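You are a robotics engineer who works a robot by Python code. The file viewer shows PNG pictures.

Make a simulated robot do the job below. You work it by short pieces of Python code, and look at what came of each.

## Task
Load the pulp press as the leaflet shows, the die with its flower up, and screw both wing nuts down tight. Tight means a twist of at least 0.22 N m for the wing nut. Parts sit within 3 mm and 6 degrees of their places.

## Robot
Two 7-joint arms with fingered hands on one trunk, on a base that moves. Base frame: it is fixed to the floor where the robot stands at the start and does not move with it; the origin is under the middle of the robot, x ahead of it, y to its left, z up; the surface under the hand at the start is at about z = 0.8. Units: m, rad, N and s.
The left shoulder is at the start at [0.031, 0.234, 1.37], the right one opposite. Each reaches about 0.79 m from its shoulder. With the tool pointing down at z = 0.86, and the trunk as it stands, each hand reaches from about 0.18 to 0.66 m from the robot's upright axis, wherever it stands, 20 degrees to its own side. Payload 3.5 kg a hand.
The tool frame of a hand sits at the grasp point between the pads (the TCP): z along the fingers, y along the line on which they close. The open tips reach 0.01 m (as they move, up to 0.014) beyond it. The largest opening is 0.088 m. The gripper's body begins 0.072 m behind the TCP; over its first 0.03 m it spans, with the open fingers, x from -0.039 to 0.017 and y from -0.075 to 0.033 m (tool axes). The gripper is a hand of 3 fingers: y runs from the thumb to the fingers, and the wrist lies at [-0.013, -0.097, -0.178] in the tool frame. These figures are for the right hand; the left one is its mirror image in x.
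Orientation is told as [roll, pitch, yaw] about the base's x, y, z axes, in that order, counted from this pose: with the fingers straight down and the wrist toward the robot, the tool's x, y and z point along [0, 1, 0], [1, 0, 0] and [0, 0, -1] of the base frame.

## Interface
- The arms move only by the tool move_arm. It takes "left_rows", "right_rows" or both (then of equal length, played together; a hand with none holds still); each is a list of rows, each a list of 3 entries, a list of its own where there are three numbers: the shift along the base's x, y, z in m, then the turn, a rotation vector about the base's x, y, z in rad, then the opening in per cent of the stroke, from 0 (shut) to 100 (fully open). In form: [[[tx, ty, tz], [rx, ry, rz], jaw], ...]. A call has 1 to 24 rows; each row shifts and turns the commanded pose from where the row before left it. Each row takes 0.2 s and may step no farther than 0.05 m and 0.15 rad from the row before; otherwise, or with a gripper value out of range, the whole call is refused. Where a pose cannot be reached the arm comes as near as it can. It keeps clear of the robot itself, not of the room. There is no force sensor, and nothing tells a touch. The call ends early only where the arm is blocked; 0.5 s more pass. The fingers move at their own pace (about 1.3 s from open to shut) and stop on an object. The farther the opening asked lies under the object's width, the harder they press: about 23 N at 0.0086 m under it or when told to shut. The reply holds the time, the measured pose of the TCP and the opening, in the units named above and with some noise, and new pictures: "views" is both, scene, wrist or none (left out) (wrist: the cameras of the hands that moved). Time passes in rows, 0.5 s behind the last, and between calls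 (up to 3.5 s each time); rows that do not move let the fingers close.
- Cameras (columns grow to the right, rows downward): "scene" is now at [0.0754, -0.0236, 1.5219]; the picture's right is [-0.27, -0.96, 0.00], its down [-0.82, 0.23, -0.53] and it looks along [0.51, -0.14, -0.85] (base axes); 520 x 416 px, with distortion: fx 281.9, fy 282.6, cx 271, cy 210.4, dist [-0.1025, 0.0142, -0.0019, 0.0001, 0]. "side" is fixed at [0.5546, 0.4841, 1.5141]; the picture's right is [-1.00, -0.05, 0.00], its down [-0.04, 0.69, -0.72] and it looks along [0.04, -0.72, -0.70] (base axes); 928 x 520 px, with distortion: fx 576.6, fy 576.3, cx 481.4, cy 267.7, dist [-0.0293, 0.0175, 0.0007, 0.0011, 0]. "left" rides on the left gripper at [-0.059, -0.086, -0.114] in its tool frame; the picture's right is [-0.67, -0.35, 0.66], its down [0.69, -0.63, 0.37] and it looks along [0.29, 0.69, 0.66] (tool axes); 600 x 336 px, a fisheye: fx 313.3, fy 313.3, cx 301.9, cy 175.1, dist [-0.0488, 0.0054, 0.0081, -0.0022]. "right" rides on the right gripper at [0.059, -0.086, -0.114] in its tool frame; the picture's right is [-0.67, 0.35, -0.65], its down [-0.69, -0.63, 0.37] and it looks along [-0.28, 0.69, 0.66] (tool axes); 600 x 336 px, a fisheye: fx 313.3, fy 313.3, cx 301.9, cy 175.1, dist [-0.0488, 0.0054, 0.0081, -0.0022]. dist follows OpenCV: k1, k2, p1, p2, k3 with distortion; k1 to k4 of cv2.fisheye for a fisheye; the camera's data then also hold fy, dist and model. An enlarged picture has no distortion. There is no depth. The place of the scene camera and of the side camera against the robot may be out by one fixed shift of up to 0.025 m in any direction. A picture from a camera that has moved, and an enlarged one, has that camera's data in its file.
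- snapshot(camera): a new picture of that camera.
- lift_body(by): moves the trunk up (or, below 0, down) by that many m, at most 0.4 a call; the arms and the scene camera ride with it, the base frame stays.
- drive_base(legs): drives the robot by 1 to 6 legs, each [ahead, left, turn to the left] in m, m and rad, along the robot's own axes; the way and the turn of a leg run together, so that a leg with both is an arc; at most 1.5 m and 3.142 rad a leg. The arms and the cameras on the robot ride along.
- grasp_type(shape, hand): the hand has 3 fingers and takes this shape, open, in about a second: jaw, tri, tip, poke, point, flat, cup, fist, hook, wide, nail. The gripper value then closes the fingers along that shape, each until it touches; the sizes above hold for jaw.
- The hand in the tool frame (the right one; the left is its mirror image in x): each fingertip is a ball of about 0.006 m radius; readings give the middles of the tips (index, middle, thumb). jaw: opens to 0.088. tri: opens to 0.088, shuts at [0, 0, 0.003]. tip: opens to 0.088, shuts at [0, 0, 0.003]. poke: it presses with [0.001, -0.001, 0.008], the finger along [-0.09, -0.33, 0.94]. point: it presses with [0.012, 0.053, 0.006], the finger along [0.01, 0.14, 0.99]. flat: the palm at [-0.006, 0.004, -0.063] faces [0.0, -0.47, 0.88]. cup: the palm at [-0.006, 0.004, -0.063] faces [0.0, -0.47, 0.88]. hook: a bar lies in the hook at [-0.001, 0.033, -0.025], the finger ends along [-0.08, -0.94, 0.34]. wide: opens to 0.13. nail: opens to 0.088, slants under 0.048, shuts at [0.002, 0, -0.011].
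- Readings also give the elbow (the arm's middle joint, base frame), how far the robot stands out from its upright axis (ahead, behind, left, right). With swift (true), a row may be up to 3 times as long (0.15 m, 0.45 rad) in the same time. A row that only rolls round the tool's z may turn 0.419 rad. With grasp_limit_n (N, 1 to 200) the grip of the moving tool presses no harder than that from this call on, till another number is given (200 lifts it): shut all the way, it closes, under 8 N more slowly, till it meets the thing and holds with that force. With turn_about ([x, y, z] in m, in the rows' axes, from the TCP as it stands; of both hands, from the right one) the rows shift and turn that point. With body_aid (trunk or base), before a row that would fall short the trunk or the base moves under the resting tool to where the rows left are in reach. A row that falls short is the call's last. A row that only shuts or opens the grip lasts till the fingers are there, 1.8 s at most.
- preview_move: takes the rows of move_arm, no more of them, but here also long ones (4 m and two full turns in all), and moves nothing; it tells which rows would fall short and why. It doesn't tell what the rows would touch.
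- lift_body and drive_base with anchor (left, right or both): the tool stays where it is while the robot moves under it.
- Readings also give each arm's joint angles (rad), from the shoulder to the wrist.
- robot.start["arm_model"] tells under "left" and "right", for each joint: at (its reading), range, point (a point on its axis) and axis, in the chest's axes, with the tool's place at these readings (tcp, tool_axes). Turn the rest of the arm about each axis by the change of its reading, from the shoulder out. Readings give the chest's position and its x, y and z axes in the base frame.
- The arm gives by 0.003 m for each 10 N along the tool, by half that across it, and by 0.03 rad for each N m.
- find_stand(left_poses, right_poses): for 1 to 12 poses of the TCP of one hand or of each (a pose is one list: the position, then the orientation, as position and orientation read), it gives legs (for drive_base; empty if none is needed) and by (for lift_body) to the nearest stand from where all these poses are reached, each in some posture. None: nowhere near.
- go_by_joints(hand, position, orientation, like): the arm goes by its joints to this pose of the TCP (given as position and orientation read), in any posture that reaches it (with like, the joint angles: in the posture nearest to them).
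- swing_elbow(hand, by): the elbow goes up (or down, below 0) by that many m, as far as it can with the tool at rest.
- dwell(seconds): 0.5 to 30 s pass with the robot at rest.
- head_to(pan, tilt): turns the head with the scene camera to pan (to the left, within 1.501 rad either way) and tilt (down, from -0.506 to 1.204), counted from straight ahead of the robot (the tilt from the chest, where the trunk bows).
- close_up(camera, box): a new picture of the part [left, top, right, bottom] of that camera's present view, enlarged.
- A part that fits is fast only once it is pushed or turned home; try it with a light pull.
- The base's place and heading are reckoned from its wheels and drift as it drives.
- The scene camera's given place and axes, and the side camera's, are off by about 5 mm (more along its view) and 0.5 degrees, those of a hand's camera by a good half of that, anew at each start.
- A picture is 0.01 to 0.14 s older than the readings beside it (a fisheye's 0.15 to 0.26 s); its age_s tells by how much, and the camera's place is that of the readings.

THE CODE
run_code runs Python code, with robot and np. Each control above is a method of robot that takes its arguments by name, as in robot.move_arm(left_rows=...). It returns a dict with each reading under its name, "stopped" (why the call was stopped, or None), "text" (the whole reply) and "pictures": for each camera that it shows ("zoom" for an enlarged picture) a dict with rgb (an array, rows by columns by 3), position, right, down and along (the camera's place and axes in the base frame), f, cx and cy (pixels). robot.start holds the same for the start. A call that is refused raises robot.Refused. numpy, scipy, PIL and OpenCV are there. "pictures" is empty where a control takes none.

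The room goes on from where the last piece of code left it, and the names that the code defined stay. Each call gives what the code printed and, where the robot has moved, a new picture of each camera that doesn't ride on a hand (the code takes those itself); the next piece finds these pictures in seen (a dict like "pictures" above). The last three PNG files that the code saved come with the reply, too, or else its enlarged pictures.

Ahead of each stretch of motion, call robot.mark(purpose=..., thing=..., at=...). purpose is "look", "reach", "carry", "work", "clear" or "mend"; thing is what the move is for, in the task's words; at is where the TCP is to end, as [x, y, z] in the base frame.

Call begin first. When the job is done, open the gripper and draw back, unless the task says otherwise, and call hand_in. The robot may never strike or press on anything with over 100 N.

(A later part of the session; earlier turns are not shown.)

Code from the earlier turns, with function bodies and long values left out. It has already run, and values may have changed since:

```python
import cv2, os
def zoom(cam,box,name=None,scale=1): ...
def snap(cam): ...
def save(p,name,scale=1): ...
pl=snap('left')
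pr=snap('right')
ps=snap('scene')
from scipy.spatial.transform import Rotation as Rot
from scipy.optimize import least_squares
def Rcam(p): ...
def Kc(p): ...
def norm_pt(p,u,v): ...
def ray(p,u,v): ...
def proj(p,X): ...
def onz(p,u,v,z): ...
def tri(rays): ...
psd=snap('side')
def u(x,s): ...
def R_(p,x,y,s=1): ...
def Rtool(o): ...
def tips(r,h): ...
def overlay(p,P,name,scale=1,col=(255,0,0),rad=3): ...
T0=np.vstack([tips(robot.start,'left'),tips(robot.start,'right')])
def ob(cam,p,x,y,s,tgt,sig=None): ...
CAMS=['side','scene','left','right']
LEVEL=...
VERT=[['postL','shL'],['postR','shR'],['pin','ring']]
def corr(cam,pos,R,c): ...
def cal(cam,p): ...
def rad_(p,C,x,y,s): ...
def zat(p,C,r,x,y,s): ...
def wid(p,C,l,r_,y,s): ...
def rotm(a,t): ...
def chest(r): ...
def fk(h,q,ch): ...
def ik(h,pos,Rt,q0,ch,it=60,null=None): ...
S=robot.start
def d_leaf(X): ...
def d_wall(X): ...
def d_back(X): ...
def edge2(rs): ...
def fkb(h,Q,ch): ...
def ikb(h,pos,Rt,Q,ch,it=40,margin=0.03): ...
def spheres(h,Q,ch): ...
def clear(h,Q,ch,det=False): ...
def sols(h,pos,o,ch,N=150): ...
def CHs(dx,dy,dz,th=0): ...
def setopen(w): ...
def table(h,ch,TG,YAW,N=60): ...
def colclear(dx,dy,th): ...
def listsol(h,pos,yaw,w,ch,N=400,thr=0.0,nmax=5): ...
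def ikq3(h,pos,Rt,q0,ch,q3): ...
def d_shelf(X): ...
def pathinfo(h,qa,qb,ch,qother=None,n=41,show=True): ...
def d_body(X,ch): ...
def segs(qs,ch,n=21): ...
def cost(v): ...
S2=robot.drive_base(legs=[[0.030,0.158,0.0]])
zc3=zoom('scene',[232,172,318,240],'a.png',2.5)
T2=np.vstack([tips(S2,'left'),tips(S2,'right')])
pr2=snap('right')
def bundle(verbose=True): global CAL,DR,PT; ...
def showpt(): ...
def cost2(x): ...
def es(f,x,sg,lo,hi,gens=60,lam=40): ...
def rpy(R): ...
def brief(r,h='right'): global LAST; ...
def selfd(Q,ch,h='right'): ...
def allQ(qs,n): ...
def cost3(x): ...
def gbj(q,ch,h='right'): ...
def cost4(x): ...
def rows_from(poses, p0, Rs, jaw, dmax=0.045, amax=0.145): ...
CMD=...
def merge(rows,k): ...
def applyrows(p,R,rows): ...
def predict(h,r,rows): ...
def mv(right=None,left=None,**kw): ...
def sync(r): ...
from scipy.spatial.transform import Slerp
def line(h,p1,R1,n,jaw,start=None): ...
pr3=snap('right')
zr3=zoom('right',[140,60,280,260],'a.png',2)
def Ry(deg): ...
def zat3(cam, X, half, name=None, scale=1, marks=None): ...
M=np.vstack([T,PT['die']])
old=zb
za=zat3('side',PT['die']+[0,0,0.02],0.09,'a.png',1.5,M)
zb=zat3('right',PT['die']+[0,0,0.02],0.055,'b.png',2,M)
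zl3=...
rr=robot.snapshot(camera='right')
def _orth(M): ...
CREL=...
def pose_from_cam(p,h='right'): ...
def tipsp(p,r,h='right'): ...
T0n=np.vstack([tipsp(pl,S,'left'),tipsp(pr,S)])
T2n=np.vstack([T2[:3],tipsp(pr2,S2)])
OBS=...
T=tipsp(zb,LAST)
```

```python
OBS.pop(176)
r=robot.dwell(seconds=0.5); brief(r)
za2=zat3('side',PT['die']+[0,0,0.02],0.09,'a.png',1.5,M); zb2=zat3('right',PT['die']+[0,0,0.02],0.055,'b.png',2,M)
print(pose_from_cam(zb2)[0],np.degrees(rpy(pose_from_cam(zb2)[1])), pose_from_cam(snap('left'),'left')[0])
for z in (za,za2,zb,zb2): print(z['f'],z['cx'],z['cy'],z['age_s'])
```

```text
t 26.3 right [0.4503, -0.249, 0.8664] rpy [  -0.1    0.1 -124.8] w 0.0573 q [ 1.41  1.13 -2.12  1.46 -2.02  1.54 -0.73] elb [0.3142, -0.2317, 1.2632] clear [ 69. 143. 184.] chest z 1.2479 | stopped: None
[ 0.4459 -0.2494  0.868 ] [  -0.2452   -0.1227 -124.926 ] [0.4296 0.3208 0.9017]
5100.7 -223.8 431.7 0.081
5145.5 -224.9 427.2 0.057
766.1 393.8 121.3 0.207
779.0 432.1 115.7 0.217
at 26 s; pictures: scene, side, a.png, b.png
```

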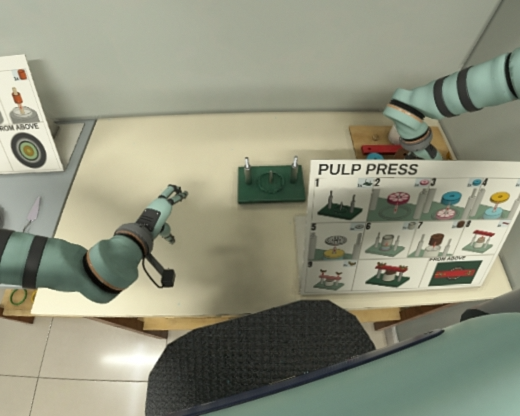

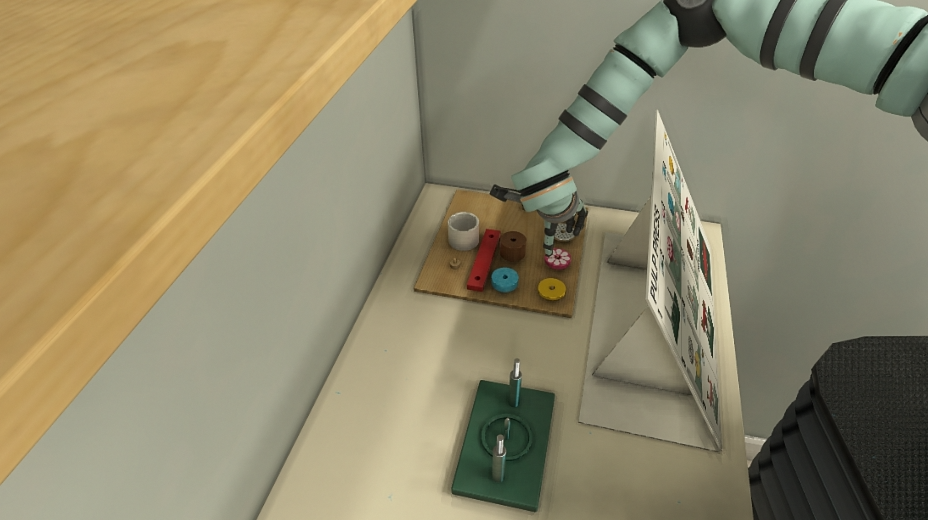

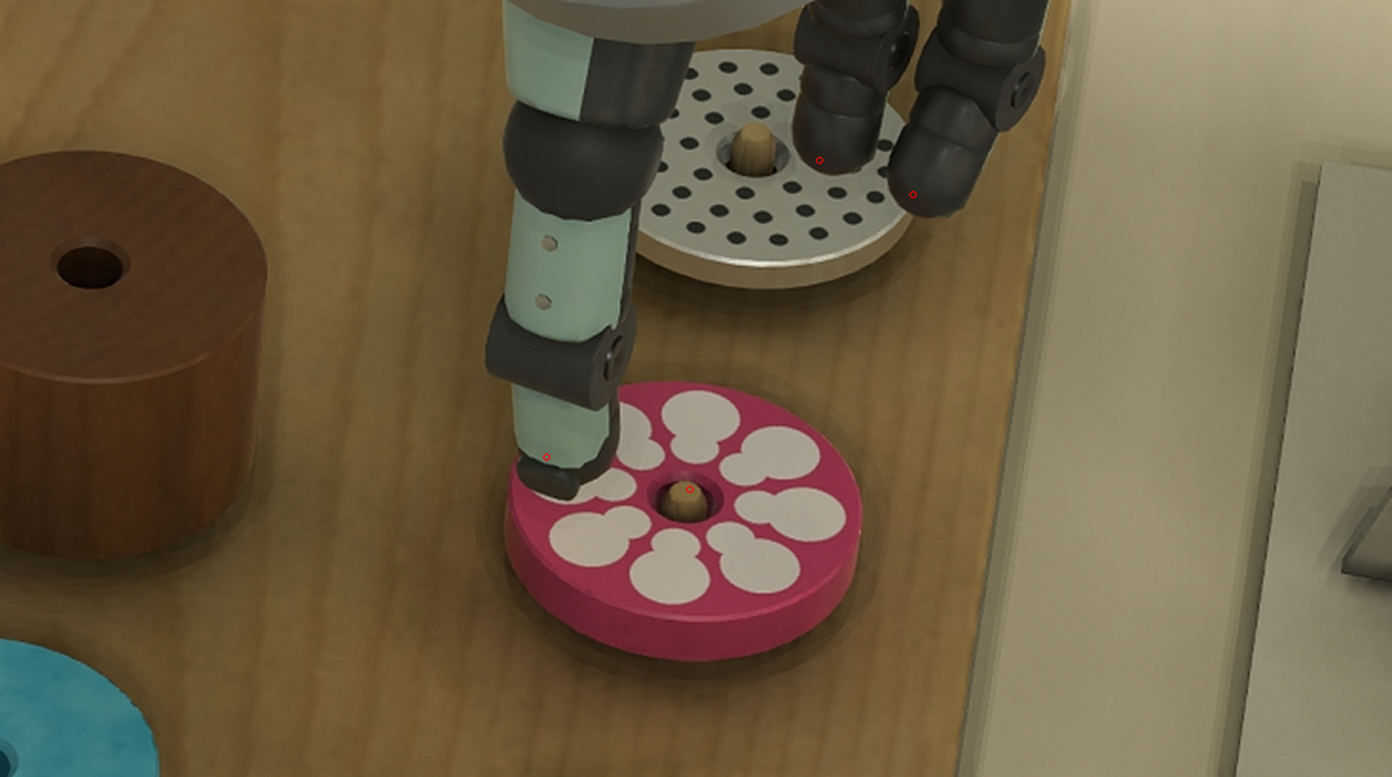

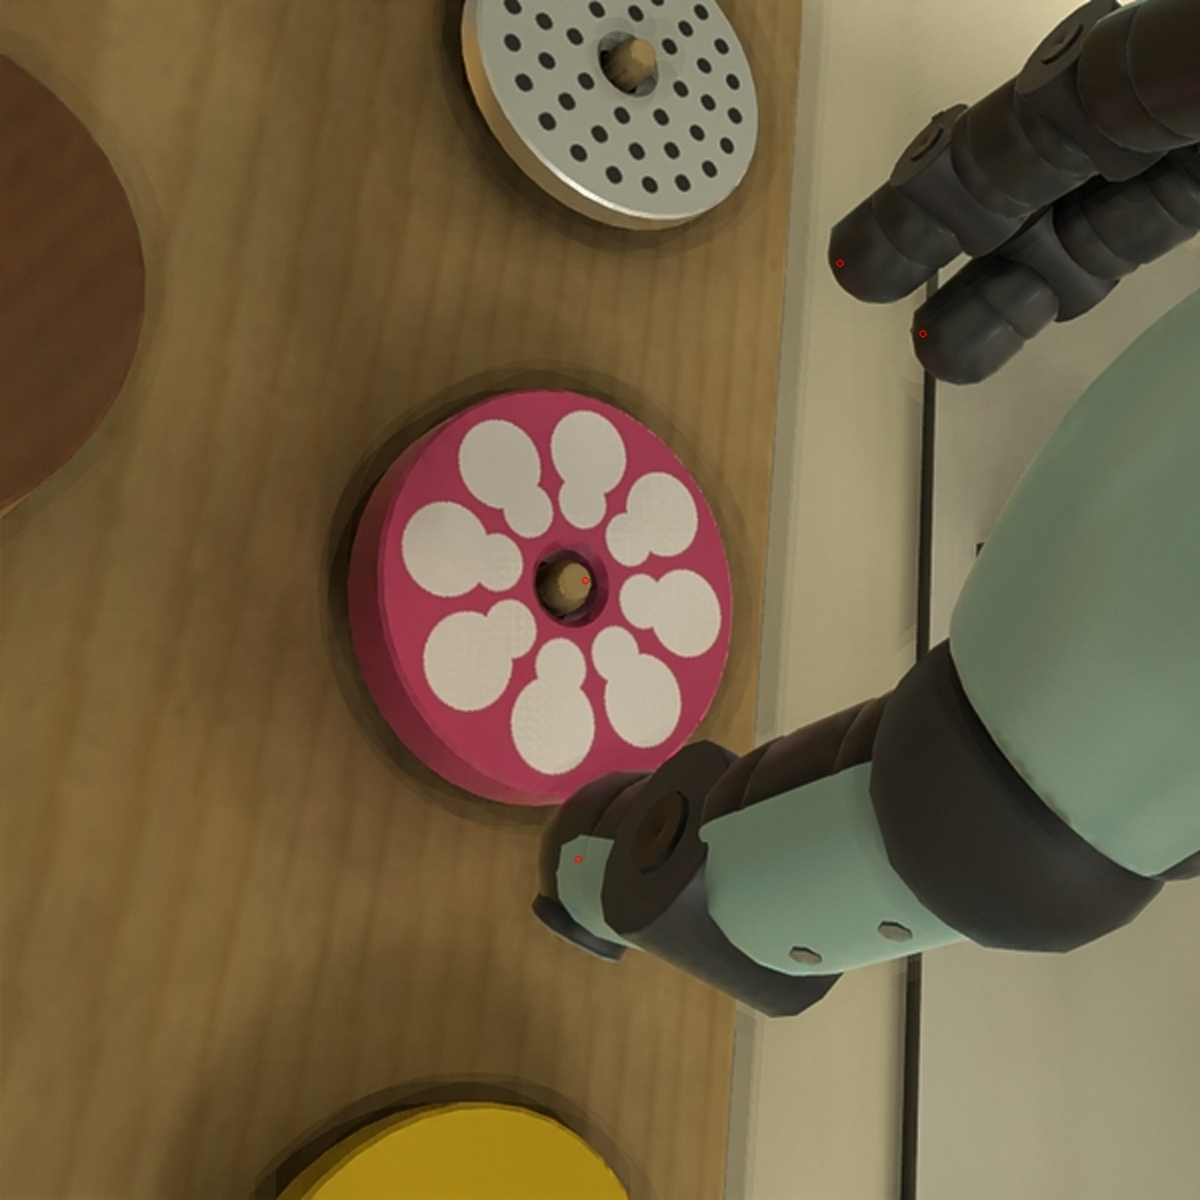

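```python
STN={}; O2=[]
def addstn(name,kind,p,R,sp=0.0013,sr=0.002,old=False): STN[name]=dict(kind=kind,p=np.array(p,float),R=R,sp=sp,sr=sr,old=old)
def meanpose(L):
    return np.mean([a for a,b in L],0),Rot.from_matrix([b for a,b in L]).mean().as_matrix()
def rd(r,h): return np.array(r[h+'_position']),Rtool(r[h+'_orientation'])
addstn('L0','left',*meanpose([pose_from_cam(pl,'left'),rd(S,'left')]),old=True)
addstn('R0','right',*meanpose([pose_from_cam(pr),rd(S,'right')]),old=True)
addstn('C0','scene',ps['position'],Rcam(ps),0.001,0.002,True)
addstn('C2','scene',zc3['position'],Rcam(zc3),0.001,0.002)
addstn('R2','right',*meanpose([pose_from_cam(pr2),rd(S2,'right')]))
addstn('L2','left',*rd(S2,'left'),0.002)
addstn('R3','right',*meanpose([pose_from_cam(zr3),(np.array([0.4591,-0.2107,0.9823]),Rtool(np.radians([0.8,0.2,-116.5])))]),0.002,0.003)
addstn('R4','right',*meanpose([pose_from_cam(zb),pose_from_cam(zb2),rd(LAST,'right'),(np.array([0.4492,-0.2488,0.8651]),Rtool([-0.001,0.001,-2.179]))]),0.0008,0.0015)
addstn('L4','left',*meanpose([pose_from_cam(zl3,'left'),rd(LAST,'left'),(np.array([0.4294,0.3207,0.8999]),Rtool([0.001,-0.433,-0.436]))]),0.001,0.0015)
keys={'L0':pl,'R0':pr,'C0':ps,'C2':zc3,'R2':pr2,'R3':zr3,'R4':zb,'L4':zl3}
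tipmap=[(T0n[k],'L0' if k<3 else 'R0',np.array(S[('left' if k<3 else 'right')+'_fingertips'][k%3])) for k in range(6)]+[(T2n[k],'L2' if k<3 else 'R2',np.array(S2[('left' if k<3 else 'right')+'_fingertips'][k%3])) for k in range(6)]
for cam,pos,R,d,t,sig in OBS[:165]+OBS[172:]:
    st='side' if cam=='side' else [k for k,p in keys.items() if np.allclose(p['position'],pos)][0]
    if not isinstance(t,str): t=[(s,v) for X,s,v in tipmap if np.allclose(X,t)][0]
    O2.append((st,d,t,sig*(0.6 if cam in('left','right') and isinstance(t,str) else 1)))
def o2(st,p,x,y,s,t,sig=None):
    O2.append((st,norm_pt(p,u(x,s),u(y,s)),t,sig or (0.0003 if st=='side' else 0.0006)))
ft=np.array(LAST['right_fingertips'])
o2('side',za2,837,131,1.5,('R4',ft[0]),0.0004); o2('side',za2,930,176,1.5,('R4',ft[1]),0.0004); o2('side',za2,567,434,1.5,('R4',ft[2]),0.001)
o2('side',za2,686,496,1.5,'die'); o2('side',za2,754,153,1.5,'sieve'); o2('side',za2,90,263,1.5,'brown')
o2('R4',zb2,877,254,2,('R4',ft[0]),0.002); o2('R4',zb2,962,334,2,('R4',ft[1]),0.002)
o2('R4',zb2,571,583,2,'die'); o2('R4',zb2,630,64,2,'sieve')
from scipy.sparse import lil_matrix
SIDE0=(np.array(psd['position']),Rcam(psd))
def bundle2(verbose=True):
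    global CAL,PT,DR,EST
    names=sorted({o[2] for o in O2 if isinstance(o[2],str)}); idx={n:i for i,n in enumerate(names)}; sn=list(STN); si={n:i for i,n in enumerate(sn)}; ns=len(sn)
    x0=np.r_[np.concatenate([CAL[c] for c in CAMS]),np.zeros(6),np.zeros(6*ns),np.concatenate([PT[n] for n in names])]
    oi=np.array([si.get(o[0],ns) for o in O2]); D=np.array([o[1] for o in O2]); sg=np.array([o[3] for o in O2])
    pi=np.array([idx[o[2]] if isinstance(o[2],str) else -1 for o in O2]); ti=np.array([0 if isinstance(o[2],str) else si[o[2][0]] for o in O2]); TV=np.array([np.zeros(3) if isinstance(o[2],str) else o[2][1] for o in O2])
    SP=np.array([STN[n]['p'] for n in sn]); SR=np.array([STN[n]['R'] for n in sn]); old=np.array([STN[n]['old'] for n in sn]); sp=np.array([STN[n]['sp'] for n in sn]); sr=np.array([STN[n]['sr'] for n in sn])
    def poses(x):
        dr=x[27:30]; dS=x[30:30+6*ns].reshape(ns,6); p=SP+dS[:,:3]; R=Rot.from_rotvec(dS[:,3:]).as_matrix()@SR
        Rz=Rot.from_euler('z',dr[2]).as_matrix(); p[old]=p[old]@Rz.T+[dr[0],dr[1],0]; R[old]=Rz@R[old]; return p,R,dS
    def res(x,det=False):
        C=x[:24].reshape(4,6); sh=x[24:27]; P=x[30+6*ns:].reshape(-1,3); p,R,dS=poses(x); dR=Rot.from_rotvec(C[:,3:]).as_matrix()
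        cp=np.zeros((ns+1,3)); cR=np.zeros((ns+1,3,3)); cp[ns]=SIDE0[0]+C[0,:3]; cR[ns]=SIDE0[1]@dR[0]
        for i,n in enumerate(sn):
            k=STN[n]['kind']; j=CAMS.index(k)
            if k=='scene': cp[i]=p[i]+C[1,:3]; cR[i]=R[i]@dR[1]
            else: Rc=R[i]@CREL[k][1]; cp[i]=p[i]+R[i]@CREL[k][0]+Rc@C[j,:3]; cR[i]=Rc@dR[j]
        X=np.where((pi>=0)[:,None],P[pi],p[ti]+(R[ti]@TV[:,:,None])[:,:,0]); v=(cR[oi].transpose(0,2,1)@(X-cp[oi])[:,:,None])[:,:,0]; v/=np.linalg.norm(v,axis=1)[:,None]
        e=(v-D)/sg[:,None]
        if det: return e
        r=[e.ravel(),((C[:2,:3]-sh)/0.006).ravel(),C[:2,3:].ravel()/0.008,C[2:,:3].ravel()/0.003,C[2:,3:].ravel()/0.005,sh/0.015,x[27:30]/[0.005,0.005,0.01],(dS[:,:3]/sp[:,None]).ravel(),(dS[:,3:]/sr[:,None]).ravel()]
        for g in LEVEL:
            z=np.array([P[idx[n]][2] for n in g if n in idx]); r.append((z-z.mean())/0.0002)
        for a,b in VERT: r.append((P[idx[a]]-P[idx[b]])[:2]/0.0001)
        return np.concatenate(r)
    s=least_squares(res,x0,loss='soft_l1',f_scale=2,x_scale=0.01)
    CAL={c:s.x[6*i:6*i+6] for i,c in enumerate(CAMS)}; PT.update({n:s.x[30+6*ns+3*i:33+6*ns+3*i] for n,i in idx.items()}); DR=s.x[27:30]
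    p,R,dS=poses(s.x); EST={n:(p[i],R[i]) for n,i in si.items()}
    if verbose:
        print('cost',round(s.cost,1),len(O2),'drift',DR); print(CAL)
        if verbose>1:
            for n,i in si.items(): print(n,dS[i])
        for i,(o,e) in enumerate(zip(O2,res(s.x,True))):
            if np.linalg.norm(e)>2.7: print('  big',i,o[0],o[2],np.linalg.norm(e).round(1))
bundle2(2); showpt(); print(EST['R4'][0],np.degrees(rpy(EST['R4'][1])),CMD['right'][0])
```

```text
cost 75.5 179 drift [-0.      0.0015  0.0014]
{'side': array([-0.0084,  0.0117, -0.0014,  0.0033,  0.0027, -0.0022]), 'scene': array([-0.0019,  0.0161, -0.0056,  0.0004,  0.0033,  0.0007]), 'left': array([-0.0007,  0.0008,  0.0024, -0.0001, -0.0083, -0.0007]), 'right': array([ 0.0003,  0.0006,  0.0011, -0.0008,  0.0033, -0.0009])}
L0 [ 0.0002 -0.0001 -0.     -0.0009 -0.0013  0.0008]
R0 [-0.0004  0.0004 -0.     -0.0006 -0.0006 -0.0005]
C0 [ 0.0001 -0.0001  0.0002 -0.      0.0001 -0.0001]
C2 [-0.0001  0.0002 -0.0002 -0.0001 -0.0001 -0.    ]
R2 [ 0.0002 -0.0012 -0.      0.      0.0007 -0.0013]
L2 [-0.0008  0.0003  0.0002 -0.      0.     -0.    ]
R3 [ 0.0012  0.0004 -0.0032 -0.0014 -0.0002  0.0017]
R4 [-0.0002  0.      0.      0.0001  0.      0.0003]
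L4 [ 0.0002  0.0001  0.0006  0.0009 -0.0001  0.0001]
die [ 0.4493 -0.2513  0.826 ]
blue [ 0.5407 -0.1907  0.832 ]
yellow [ 0.4623 -0.1775  0.8242]
sieve [ 0.4364 -0.3252  0.8231]
sleeve [ 0.6179 -0.3034  0.8551]
brown [ 0.5283 -0.2658  0.8499]
barL [ 0.5875 -0.1954  0.8216]
barR [ 0.5684 -0.3058  0.8216]
nut1 [ 0.5034 -0.4074  0.8289]
nut2 [ 0.425 -0.393  0.829]
pin [0.5315 0.1    0.866 ]
postL [0.5408 0.155  0.9165]
postR [0.5225 0.0448 0.9166]
shL [0.5408 0.155  0.8846]
leafTL [0.3916 0.0695 1.0645]
spot [0.6765 0.1809 0.8012]
[ 0.4482 -0.2494  0.8667] [  -0.1282   -0.0196 -124.8475] [ 0.448 -0.25   0.868]
at 26 s; pictures: none, as the robot has not moved
```

```python
OFF=EST['R4'][0]-CMD['right'][0]   # true minus commanded
def true(): return CMD['right'][0]+OFF
def goto(p,R,n,jaw,start=None): return line('right',np.array(p)-OFF,R,n,jaw,start)
def hold(jaw,n=1): return [[[0,0,0],[0,0,0],jaw] for _ in range(n)]
def gpos(C,R,z,t=(-0.001,0,0)):
    p=np.array(C)-R@np.array(t); p[2]=z; return p
G=gpos(PT['die'],Ry(-125),0.827)
rows=goto(G+[0,0,0.012],Ry(-125),2,68)+[[[0,0,-0.008],[0,0,0],68],[[0,0,-0.004],[0,0,0],68]]
robot.mark(purpose='reach',thing='die',at=G.tolist())
r=mv(rows+hold(68)+hold(0),grasp_limit_n=10); print(r['right_fingertips'])
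M=np.vstack([true()+np.array(r['right_fingertips'])@CMD['right'][1].T,PT['die']])
za=zat3('side',PT['die']+[0,0,0.01],0.07,'a.png',1.3,M); zb=zat3('right',true(),0.05,'b.png',1.7)
```

```text
t 28.9 right [0.4515, -0.2528, 0.8264] rpy [  -0.1   -0.1 -124.8] w 0.0398 q [ 1.3   1.05 -2.1   1.33 -2.    1.48 -0.73] elb [0.3222, -0.224, 1.2322] clear [ 54. 141. 182.] chest z 1.2479 | stopped: None
right joints allow a turn about the tool's z of [5.585, -1.222]
[[0.005, 0.0254, 0.0036], [-0.0091, 0.0261, 0.0027], [0.0001, -0.027, 0.0021]]
at 29 s; pictures: scene, side, a.png, b.png
```

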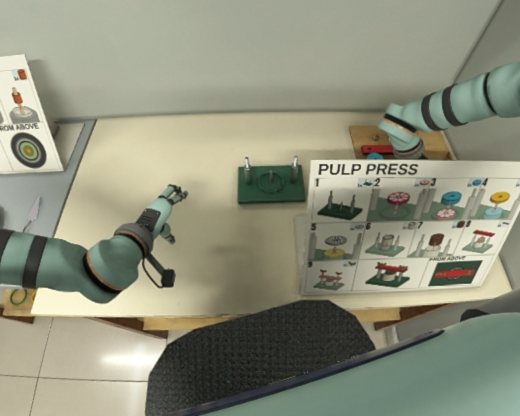

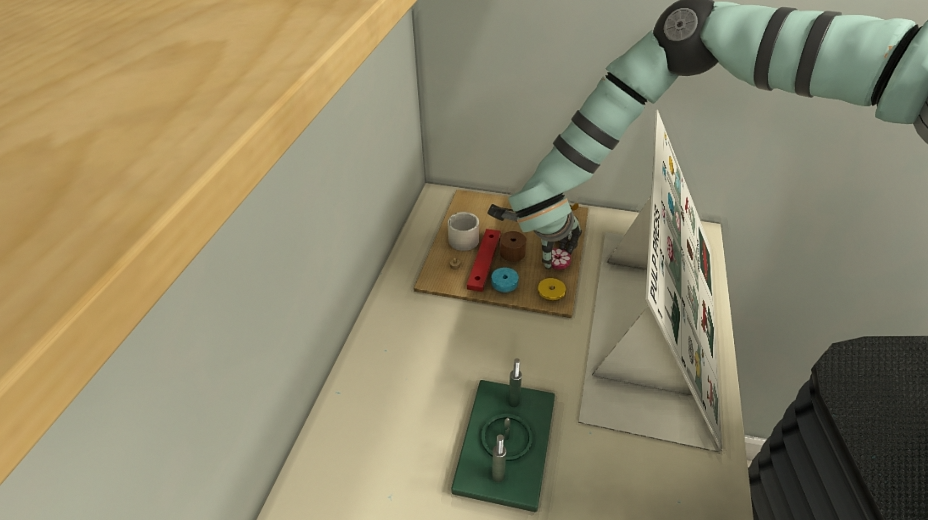

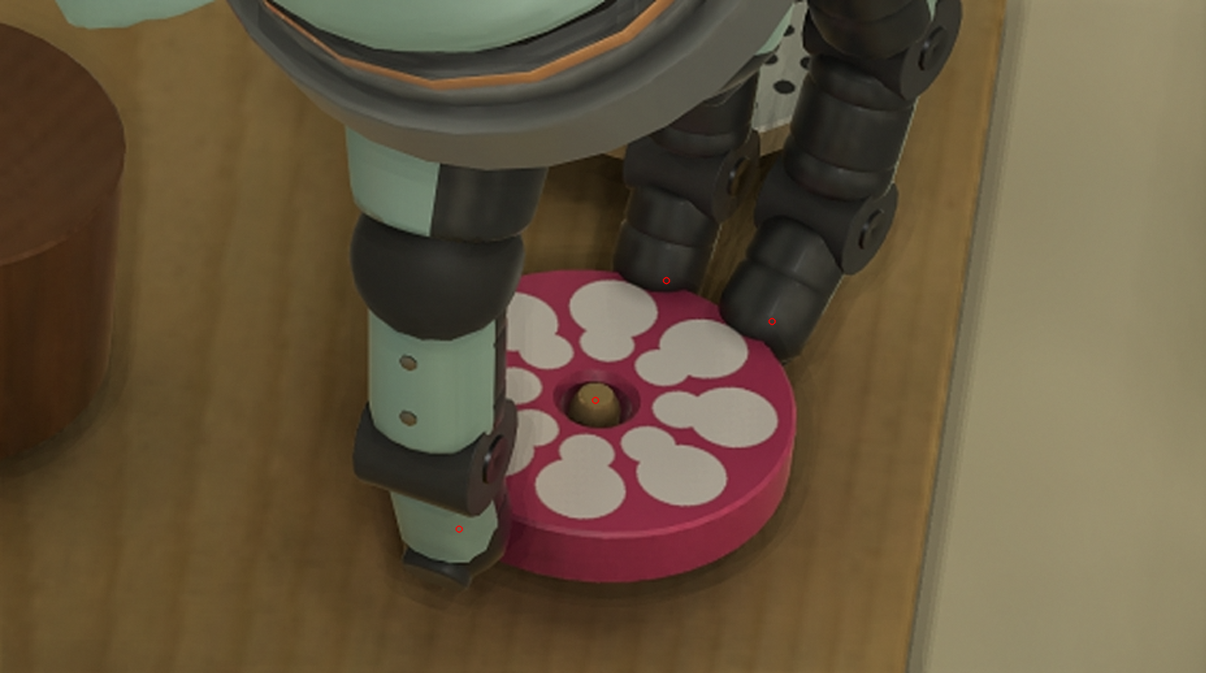

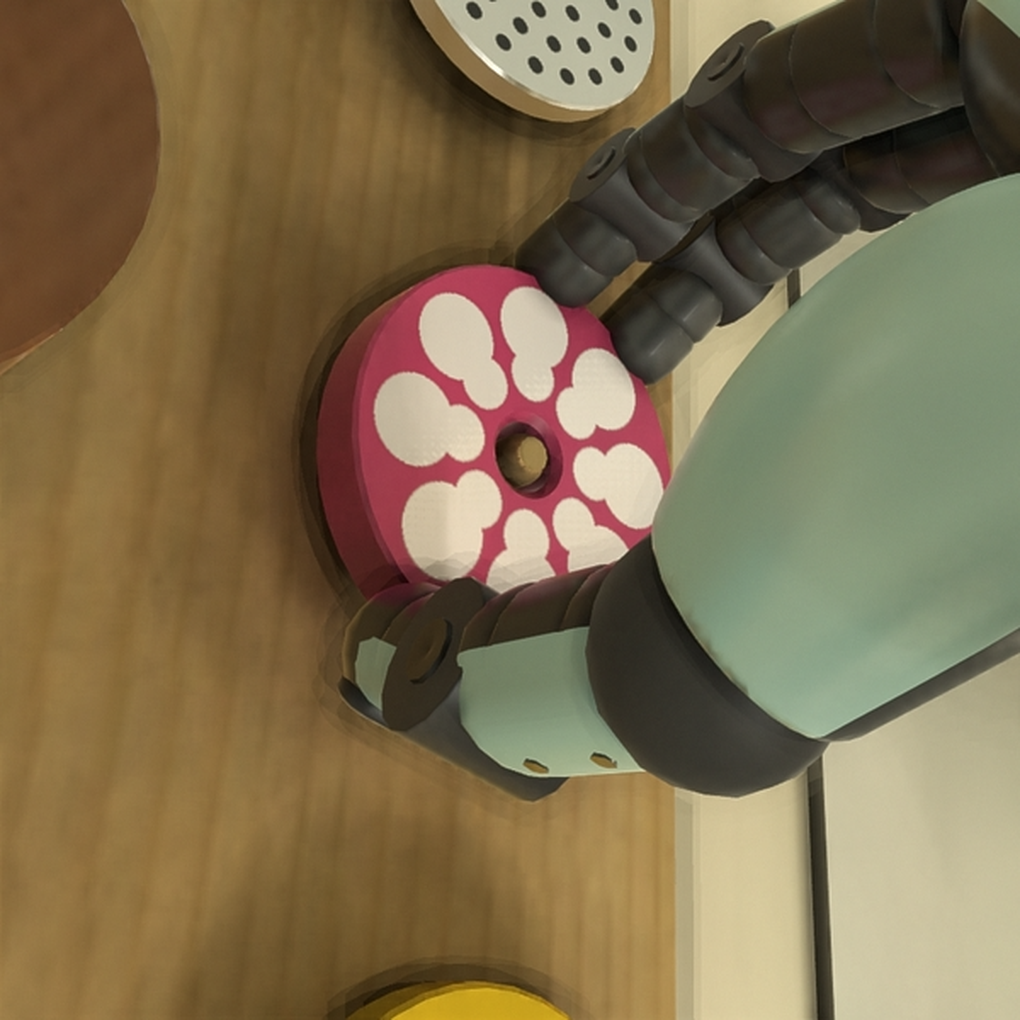

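```python
from scipy.interpolate import PchipInterpolator
def path(wps,jaw,dmax=0.04,amax=0.14,slow_end=True,slow_start=True):
    # wps: list of (true pos, yaw deg or R); a smooth curve from the commanded pose through them
    P=[CMD['right'][0]]+[np.array(p)-OFF for p,_ in wps]; Rr=[CMD['right'][1]]+[Ry(y) if np.isscalar(y) else y for _,y in wps]
    RR=Rot.from_matrix(Rr); s=np.r_[0,np.cumsum(np.sqrt(np.linalg.norm(np.diff(P,axis=0),axis=1)+0.05*(RR[1:]*RR[:-1].inv()).magnitude())+1e-6)]
    t=np.linspace(0,s[-1],300); Pi=PchipInterpolator(s,np.array(P))(t); Ri=Slerp(s,RR)(np.clip(PchipInterpolator(s,s)(t),0,s[-1]))
    d=np.linalg.norm(np.diff(Pi,axis=0),axis=1); cum=np.cumsum(d); v=np.full(len(d),dmax)
    if slow_start: v=np.minimum(v,0.008+cum*0.6)
    if slow_end: v=np.minimum(v,0.005+(cum[-1]-cum)*0.7)
    ds=np.maximum(d/v,(Ri[1:]*Ri[:-1].inv()).magnitude()/amax)+1e-9; c=np.r_[0,np.cumsum(ds)]; n=int(np.ceil(c[-1])); tt=np.interp(np.linspace(0,c[-1],n+1),c,t)
    Pn=np.stack([np.interp(tt,t,Pi[:,k]) for k in range(3)],1); Rn=Slerp(t,Ri)(np.clip(tt,0,t[-1]))
    return [[(Pn[i+1]-Pn[i]).tolist(),(Rn[i+1]*Rn[i].inv()).as_rotvec().tolist(),jaw] for i in range(n)]
def d_posts(X):
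    out=[]
    for n in ('postL','postR'):
        rr=np.linalg.norm(X[:,:2]-PT[n][:2],axis=1)
        out.append(np.minimum(np.hypot(np.maximum(rr-0.004,0),np.maximum(X[:,2]-0.9166,0)),np.hypot(np.maximum(rr-0.008,0),np.maximum(X[:,2]-0.8846,0))))
    return np.min(out,0)
def check(rows,w,r=None,show=True):
    r=r or LAST; setopen(w); ch=chest(r); Q=predict('right',r,rows); c=clear('right',Q,ch,True); X,rr,P=spheres('right',Q,ch)
    po=(d_posts(X.reshape(-1,3)).reshape(len(Q),-1)-rr).min(1); Y,ry,_=spheres('left',np.array([r['left_joint angles']]),ch)
    oth=(np.linalg.norm(X[:,:,None]-Y[0][None,None],axis=3)-rr[None,:,None]-ry[None,None]).min((1,2)); p=fkb('right',Q,ch)[0]
    if show:
        for i in range(len(Q)): print(i,p[i].round(3),Q[i].round(2),(1000*c[i]).round(0),'post %d left %d'%(1000*po[i],1000*oth[i]))
    else: print(len(rows),'rows; min leaf/wall/back',(1000*c.min(0)).round(0),'post %d left %d'%(1000*po.min(),1000*oth.min()),'end q',Q[-1].round(2))
    return Q
YP=-60
H=gpos(PT['pin'],Ry(YP),0.882); t0=true()
rows=path([(t0+[0,0,0.02],-125),(t0+[0.02,0.05,0.10],-115),((0.515,0.02,0.96),-75),(H+[0,0,0.05],YP),(H,YP)],0)
Q=check(rows+[[[0,0,-0.017],[0,0,0],0]]*3,0.046)
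```

```text
0 [ 0.449 -0.253  0.84 ] [ 1.33  1.07 -2.1   1.37 -2.01  1.49 -0.73] [ 59. 144. 182.] post 190 left 376
1 [ 0.45  -0.251  0.86 ] [ 1.39  1.11 -2.12  1.43 -2.03  1.52 -0.74] [ 67. 146. 183.] post 197 left 375
2 [ 0.456 -0.237  0.891] [ 1.48  1.14 -2.14  1.53 -2.06  1.57 -0.77] [ 81. 146. 183.] post 201 left 375
3 [ 0.465 -0.214  0.921] [ 1.57  1.14 -2.16  1.6  -2.08  1.63 -0.8 ] [ 89. 153. 182.] post 198 left 374
4 [ 0.474 -0.185  0.936] [ 1.63  1.11 -2.16  1.66 -2.11  1.65 -0.82] [ 84. 166. 186.] post 183 left 374
5 [ 0.482 -0.148  0.945] [ 1.68  1.04 -2.16  1.71 -2.14  1.67 -0.83] [ 78. 185. 195.] post 158 left 347
6 [ 0.49  -0.11   0.951] [ 1.71  0.97 -2.14  1.73 -2.16  1.68 -0.84] [ 72. 208. 203.] post 122 left 315
7 [ 0.497 -0.072  0.956] [ 1.73  0.89 -2.12  1.73 -2.17  1.69 -0.86] [ 67. 234. 212.] post 87 left 285
8 [ 0.504 -0.034  0.96 ] [ 1.76  0.8  -2.1   1.72 -2.17  1.7  -0.88] [ 62. 260. 222.] post 57 left 257
9 [0.511 0.005 0.962] [ 1.78  0.72 -2.08  1.69 -2.18  1.69 -0.93] [ 57. 288. 234.] post 40 left 227
10 [0.519 0.042 0.96 ] [ 1.78  0.63 -2.06  1.65 -2.19  1.68 -0.97] [ 63. 303. 244.] post 39 left 194
11 [0.527 0.079 0.951] [ 1.77  0.52 -2.05  1.57 -2.2   1.66 -1.02] [ 77. 303. 241.] post 24 left 161
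12 [0.531 0.099 0.928] [ 1.73  0.46 -2.05  1.51 -2.24  1.61 -1.04] [ 84. 303. 237.] post 23 left 131
13 [0.531 0.099 0.903] [ 1.68  0.42 -2.06  1.46 -2.26  1.58 -1.03] [ 70. 303. 237.] post 21 left 118
14 [0.531 0.099 0.891] [ 1.65  0.4  -2.07  1.43 -2.27  1.57 -1.02] [ 62. 302. 237.] post 18 left 113
15 [0.531 0.099 0.884] [ 1.64  0.39 -2.07  1.42 -2.28  1.56 -1.01] [ 58. 302. 237.] post 16 left 111
16 [0.531 0.099 0.867] [ 1.6   0.37 -2.08  1.38 -2.29  1.54 -1.01] [ 49. 302. 237.] post 15 left 106
17 [0.531 0.099 0.85 ] [ 1.56  0.34 -2.08  1.33 -2.3   1.53 -1.  ] [ 40. 302. 237.] post 12 left 101
18 [0.531 0.099 0.833] [ 1.52  0.32 -2.09  1.28 -2.31  1.51 -1.  ] [ 30. 302. 237.] post 11 left 93
at 29 s; pictures: none, as the robot has not moved
```

```python
robot.mark(purpose='carry',thing='die',at=[0.5315,0.100,0.832])
r=mv(rows); print(r['right_fingertips'],true())
def three(X,hs=0.06,hl=0.04,hr=0.04,marks=None):
    global zS,zL,zR
    zS=zat3('side',X,hs,'a.png',1.2,marks); zL=zat3('left',X,hl,'b.png',1.7,marks); zR=zat3('right',X,hr,'c.png',1.7)
three(PT['pin']+[0,0,0.008],marks=np.array([PT['pin'],PT['pin']+[0,0,0.015]]))
```

```text
t 33.0 right [0.5334, 0.1005, 0.8821] rpy [  0.1   0.3 -59.7] w 0.0382 q [ 1.64  0.39 -2.09  1.43 -2.26  1.54 -1.  ] elb [0.3914, -0.0148, 1.2615] clear [ 58. 305. 239.] chest z 1.2476 | stopped: None
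right joints allow a turn about the tool's z of [1.396, -3.84]
[[0.0051, 0.0245, 0.0037], [-0.0083, 0.0258, 0.0039], [0.0002, -0.0271, 0.0031]] [0.5324 0.1005 0.882 ]
at 33 s; pictures: scene, side, a.png, b.png, c.png
```

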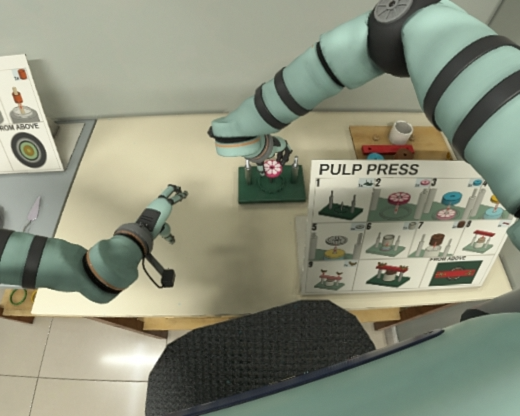

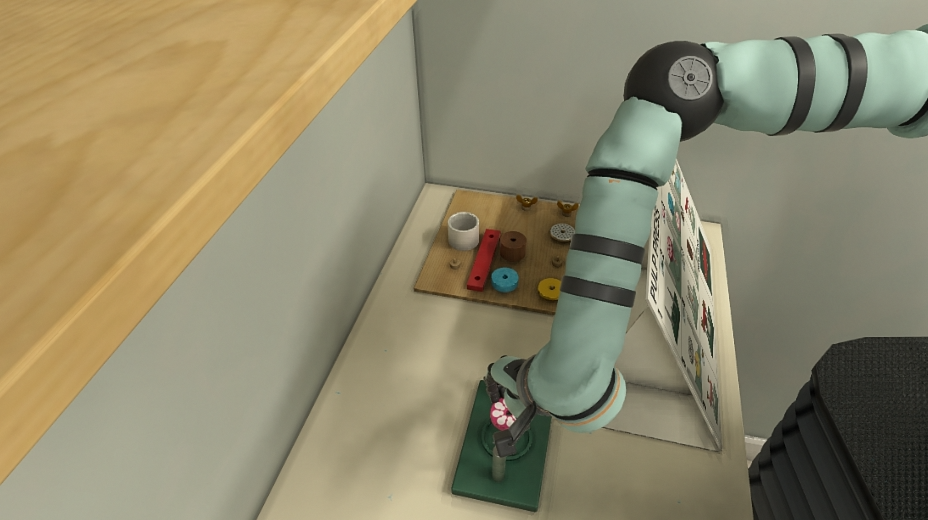

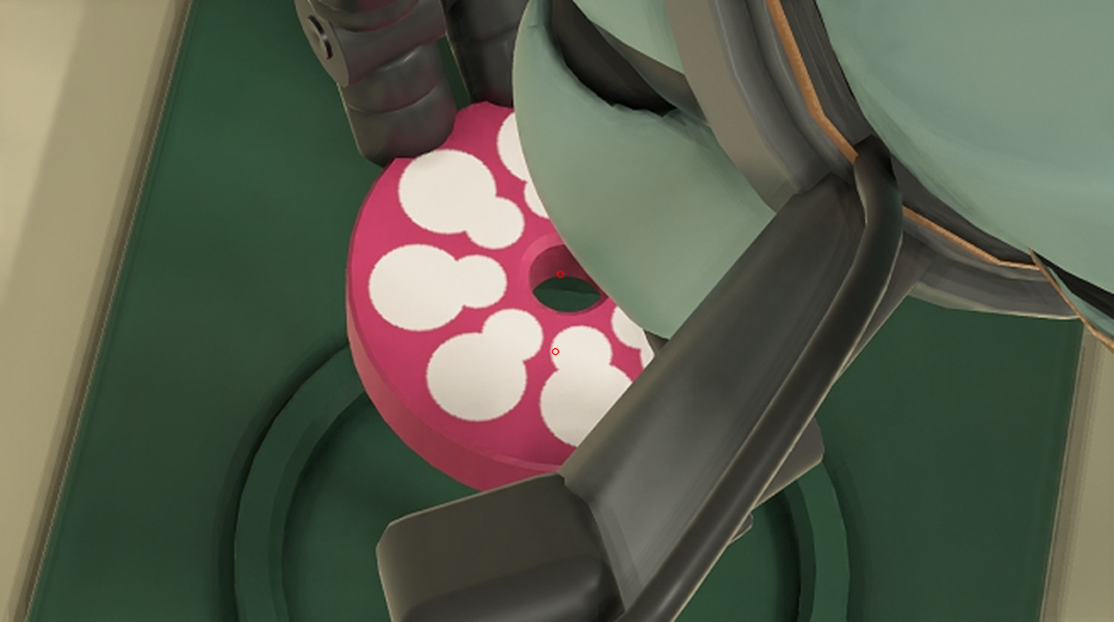

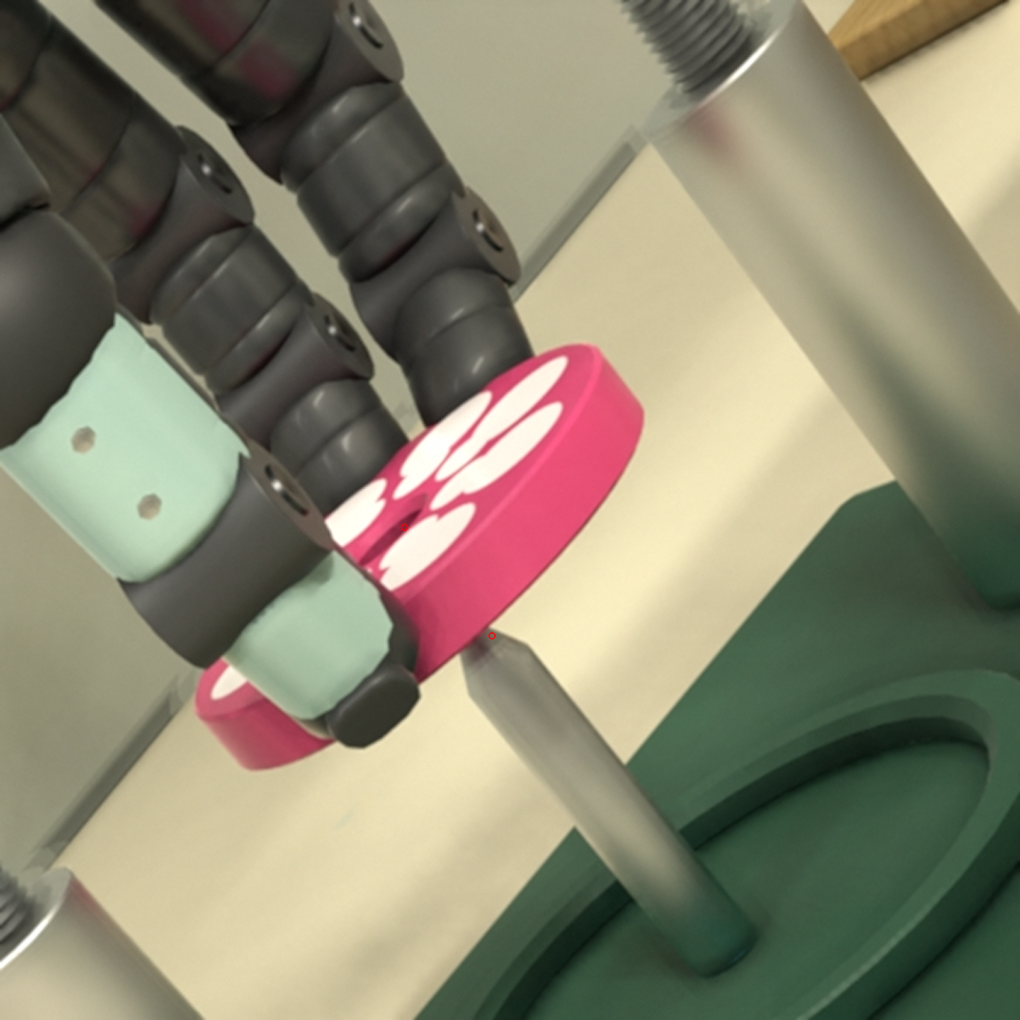

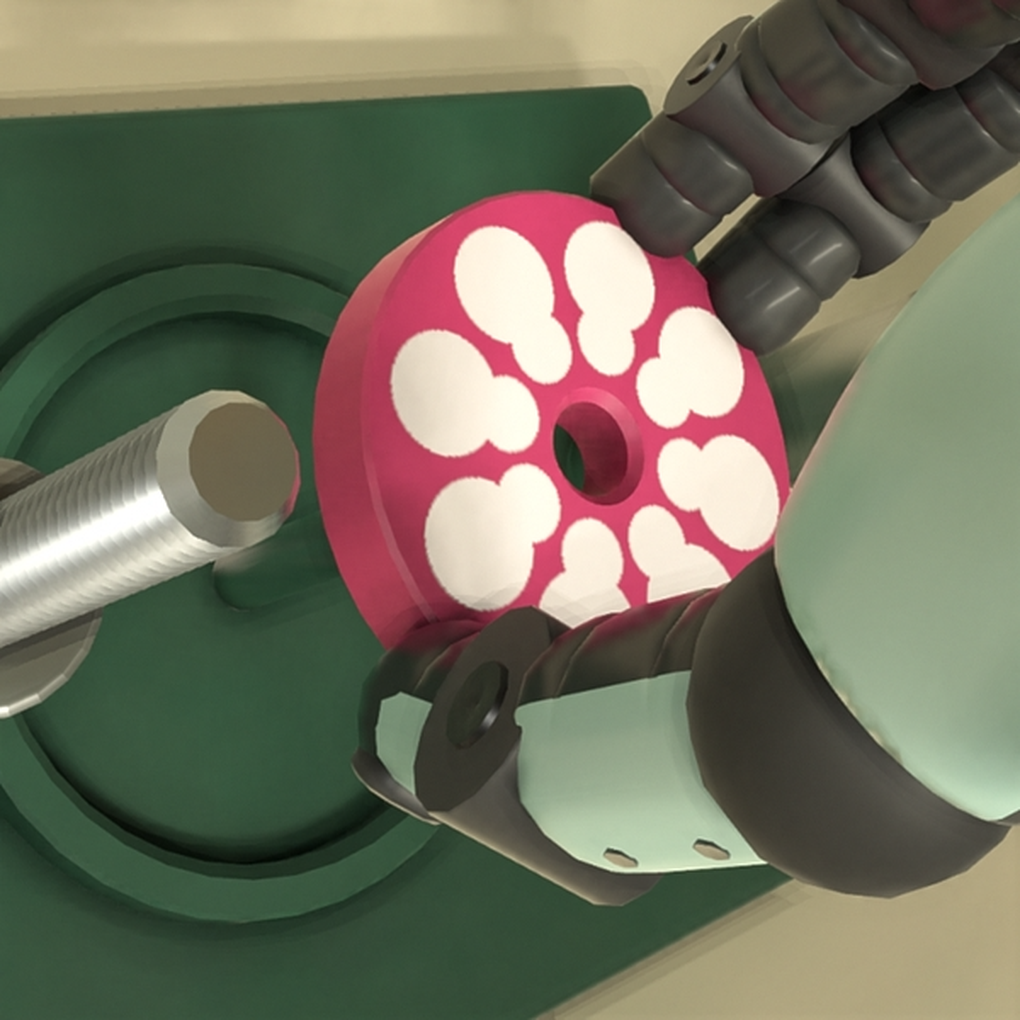

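```python
def leftfix(p):
    q=dict(p); a,R=EST['L4']; Rc=R@CREL['left'][1]; q['position']=a+R@CREL['left'][0]; q['right'],q['down'],q['along']=Rc.T; return q
def rightfix(p,pose=None):
    q=dict(p); a,R=pose or (true(),CMD['right'][1]); Rc=R@CREL['right'][1]; q['position']=a+R@CREL['right'][0]; q['right'],q['down'],q['along']=Rc.T; return q
LEFT_PARKED=True
def best_cam(cam,p):
    if cam=='left' and LEFT_PARKED: p=leftfix(p)
    if cam=='right': p=rightfix(p)
    return cal(cam,p)
def upview(cam,X,half,W=640,H=640):
    X=np.array(X,float); z=best_cam(cam,zat3(cam,X,half*({'side':1.9,'scene':1.4}.get(cam,1.35))))
    a=X-z['position']; d=np.linalg.norm(a); a/=d; rt=np.cross(a,[0,0,1]); rt/=np.linalg.norm(rt); dn=np.cross(a,rt)
    v=dict(position=z['position'],right=rt,down=dn,along=a,f=W/2/half*d,cx=(W-1)/2,cy=(H-1)/2)
    Hm=Kc(z)@Rcam(z).T@Rcam(v)@np.linalg.inv(Kc(v))
    v['rgb']=cv2.warpPerspective(np.ascontiguousarray(z['rgb']),Hm,(W,H),flags=cv2.INTER_CUBIC|cv2.WARP_INVERSE_MAP); return v
def circ(C,r,n=36): t=np.linspace(0,2*np.pi,n,endpoint=False); return np.array(C)+r*np.stack([np.cos(t),np.sin(t),0*t],1)
def drawpts(v,P,col=(0,255,255),rad=1):
    im=v['rgb'].copy()
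    for q in np.atleast_2d(proj(v,P)):
        if np.all(np.abs(q)<3000): cv2.circle(im,(int(round(q[0]*16)),int(round(q[1]*16))),int(rad*16),col,-1,cv2.LINE_AA,4)
    return im
def views(X,half,cams=('side','scene','left','right'),marks=None,name='a.png',W=640,H=640,cols=2):
    global V
    V={c:upview(c,X,half,W,H) for c in cams}; ims=[drawpts(V[c],marks) if marks is not None else V[c]['rgb'] for c in cams]
    while len(ims)%cols and len(ims)>cols: ims.append(np.zeros_like(ims[0]))
    save(np.vstack([np.hstack(ims[i:i+cols]) for i in range(0,len(ims),cols)]),name)
    for i,c in enumerate(cams): V[c]['ox']=(i%cols)*W; V[c]['oy']=(i//cols)*H
def vr(c,x,y): return ray(V[c],x-V[c]['ox'],y-V[c]['oy'])
def vp(c,X): return proj(V[c],X)+[V[c]['ox'],V[c]['oy']]
def reg(c,pairs):
    # shift the view so that known points fall on the given pixels
    d=np.mean([np.array(px)-vp(c,X) for X,px in pairs],0); V[c]['cx']+=d[0]; V[c]['cy']+=d[1]; return d
def pressmarks(): return np.vstack([circ(PT['pin'],0.0015,8),circ(PT['postL'],0.003,12),circ(PT['postR'],0.003,12),circ(PT['shL'],0.008,16),circ(PT['shR'],0.008,16),circ(PT['ring'],0.0285),circ(PT['ring'],0.0334)])
Cd=np.r_[PT['pin'][:2],0.881]
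views(PT['pin']+[0,0,-0.003],0.04,marks=np.vstack([pressmarks(),circ(Cd,0.0227),circ(Cd,0.005,12)]))
```

```text
at 33 s; pictures: a.png
```

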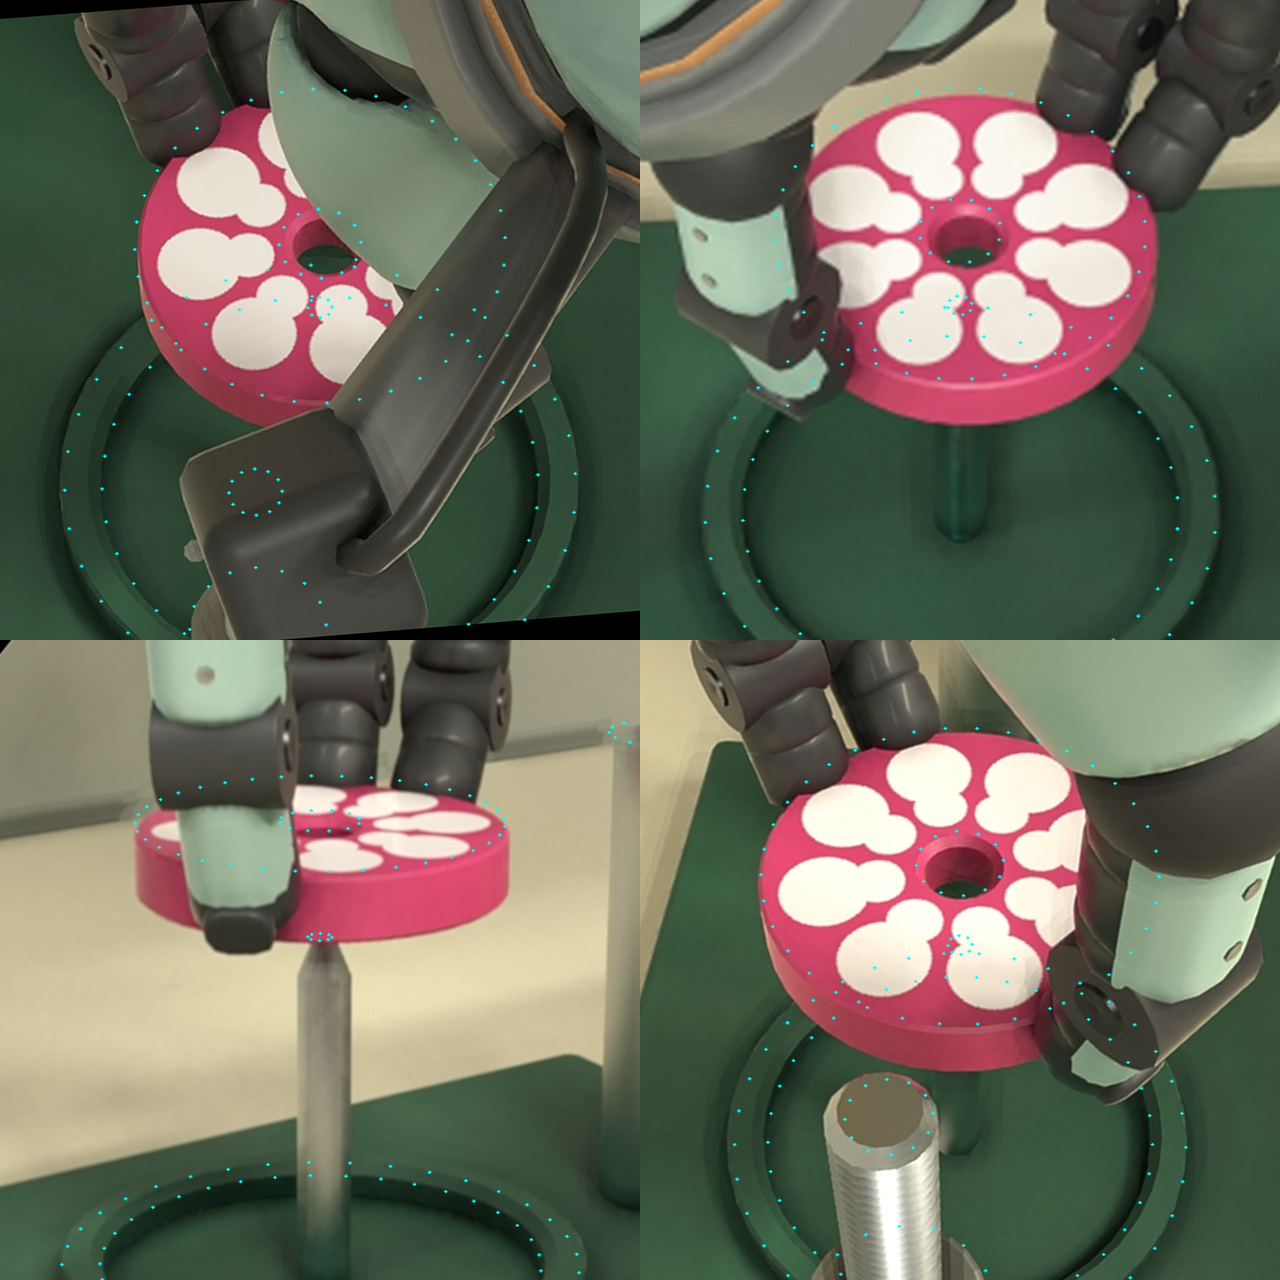

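```python
def dz(steps,jaw,xy=(0,0)):
    return [[[xy[0] if i==0 else 0,xy[1] if i==0 else 0,s],[0,0,0],jaw] for i,s in enumerate(steps)]
r=mv(dz([-0.003,-0.005,-0.005,-0.008,-0.012,-0.010,-0.005],0,(0.0004,0.0005))); print(r['right_fingertips'],true())
views(PT['pin']+[0,0,-0.025],0.045,cams=('scene','left'))
```

```text
t 34.7 right [0.5327, 0.1004, 0.8334] rpy [ -0.1   0.2 -59.7] w 0.0382 q [ 1.52  0.32 -2.09  1.29 -2.31  1.5  -1.  ] elb [0.3846, -0.0067, 1.2174] clear [ 32. 305. 237.] chest z 1.2479 | stopped: None
right joints allow a turn about the tool's z of [1.047, -1.047]
[[0.0051, 0.0245, 0.0037], [-0.0083, 0.0258, 0.0039], [0.0002, -0.0271, 0.0031]] [0.5328 0.101  0.834 ]
at 35 s; pictures: scene, side, a.png
```

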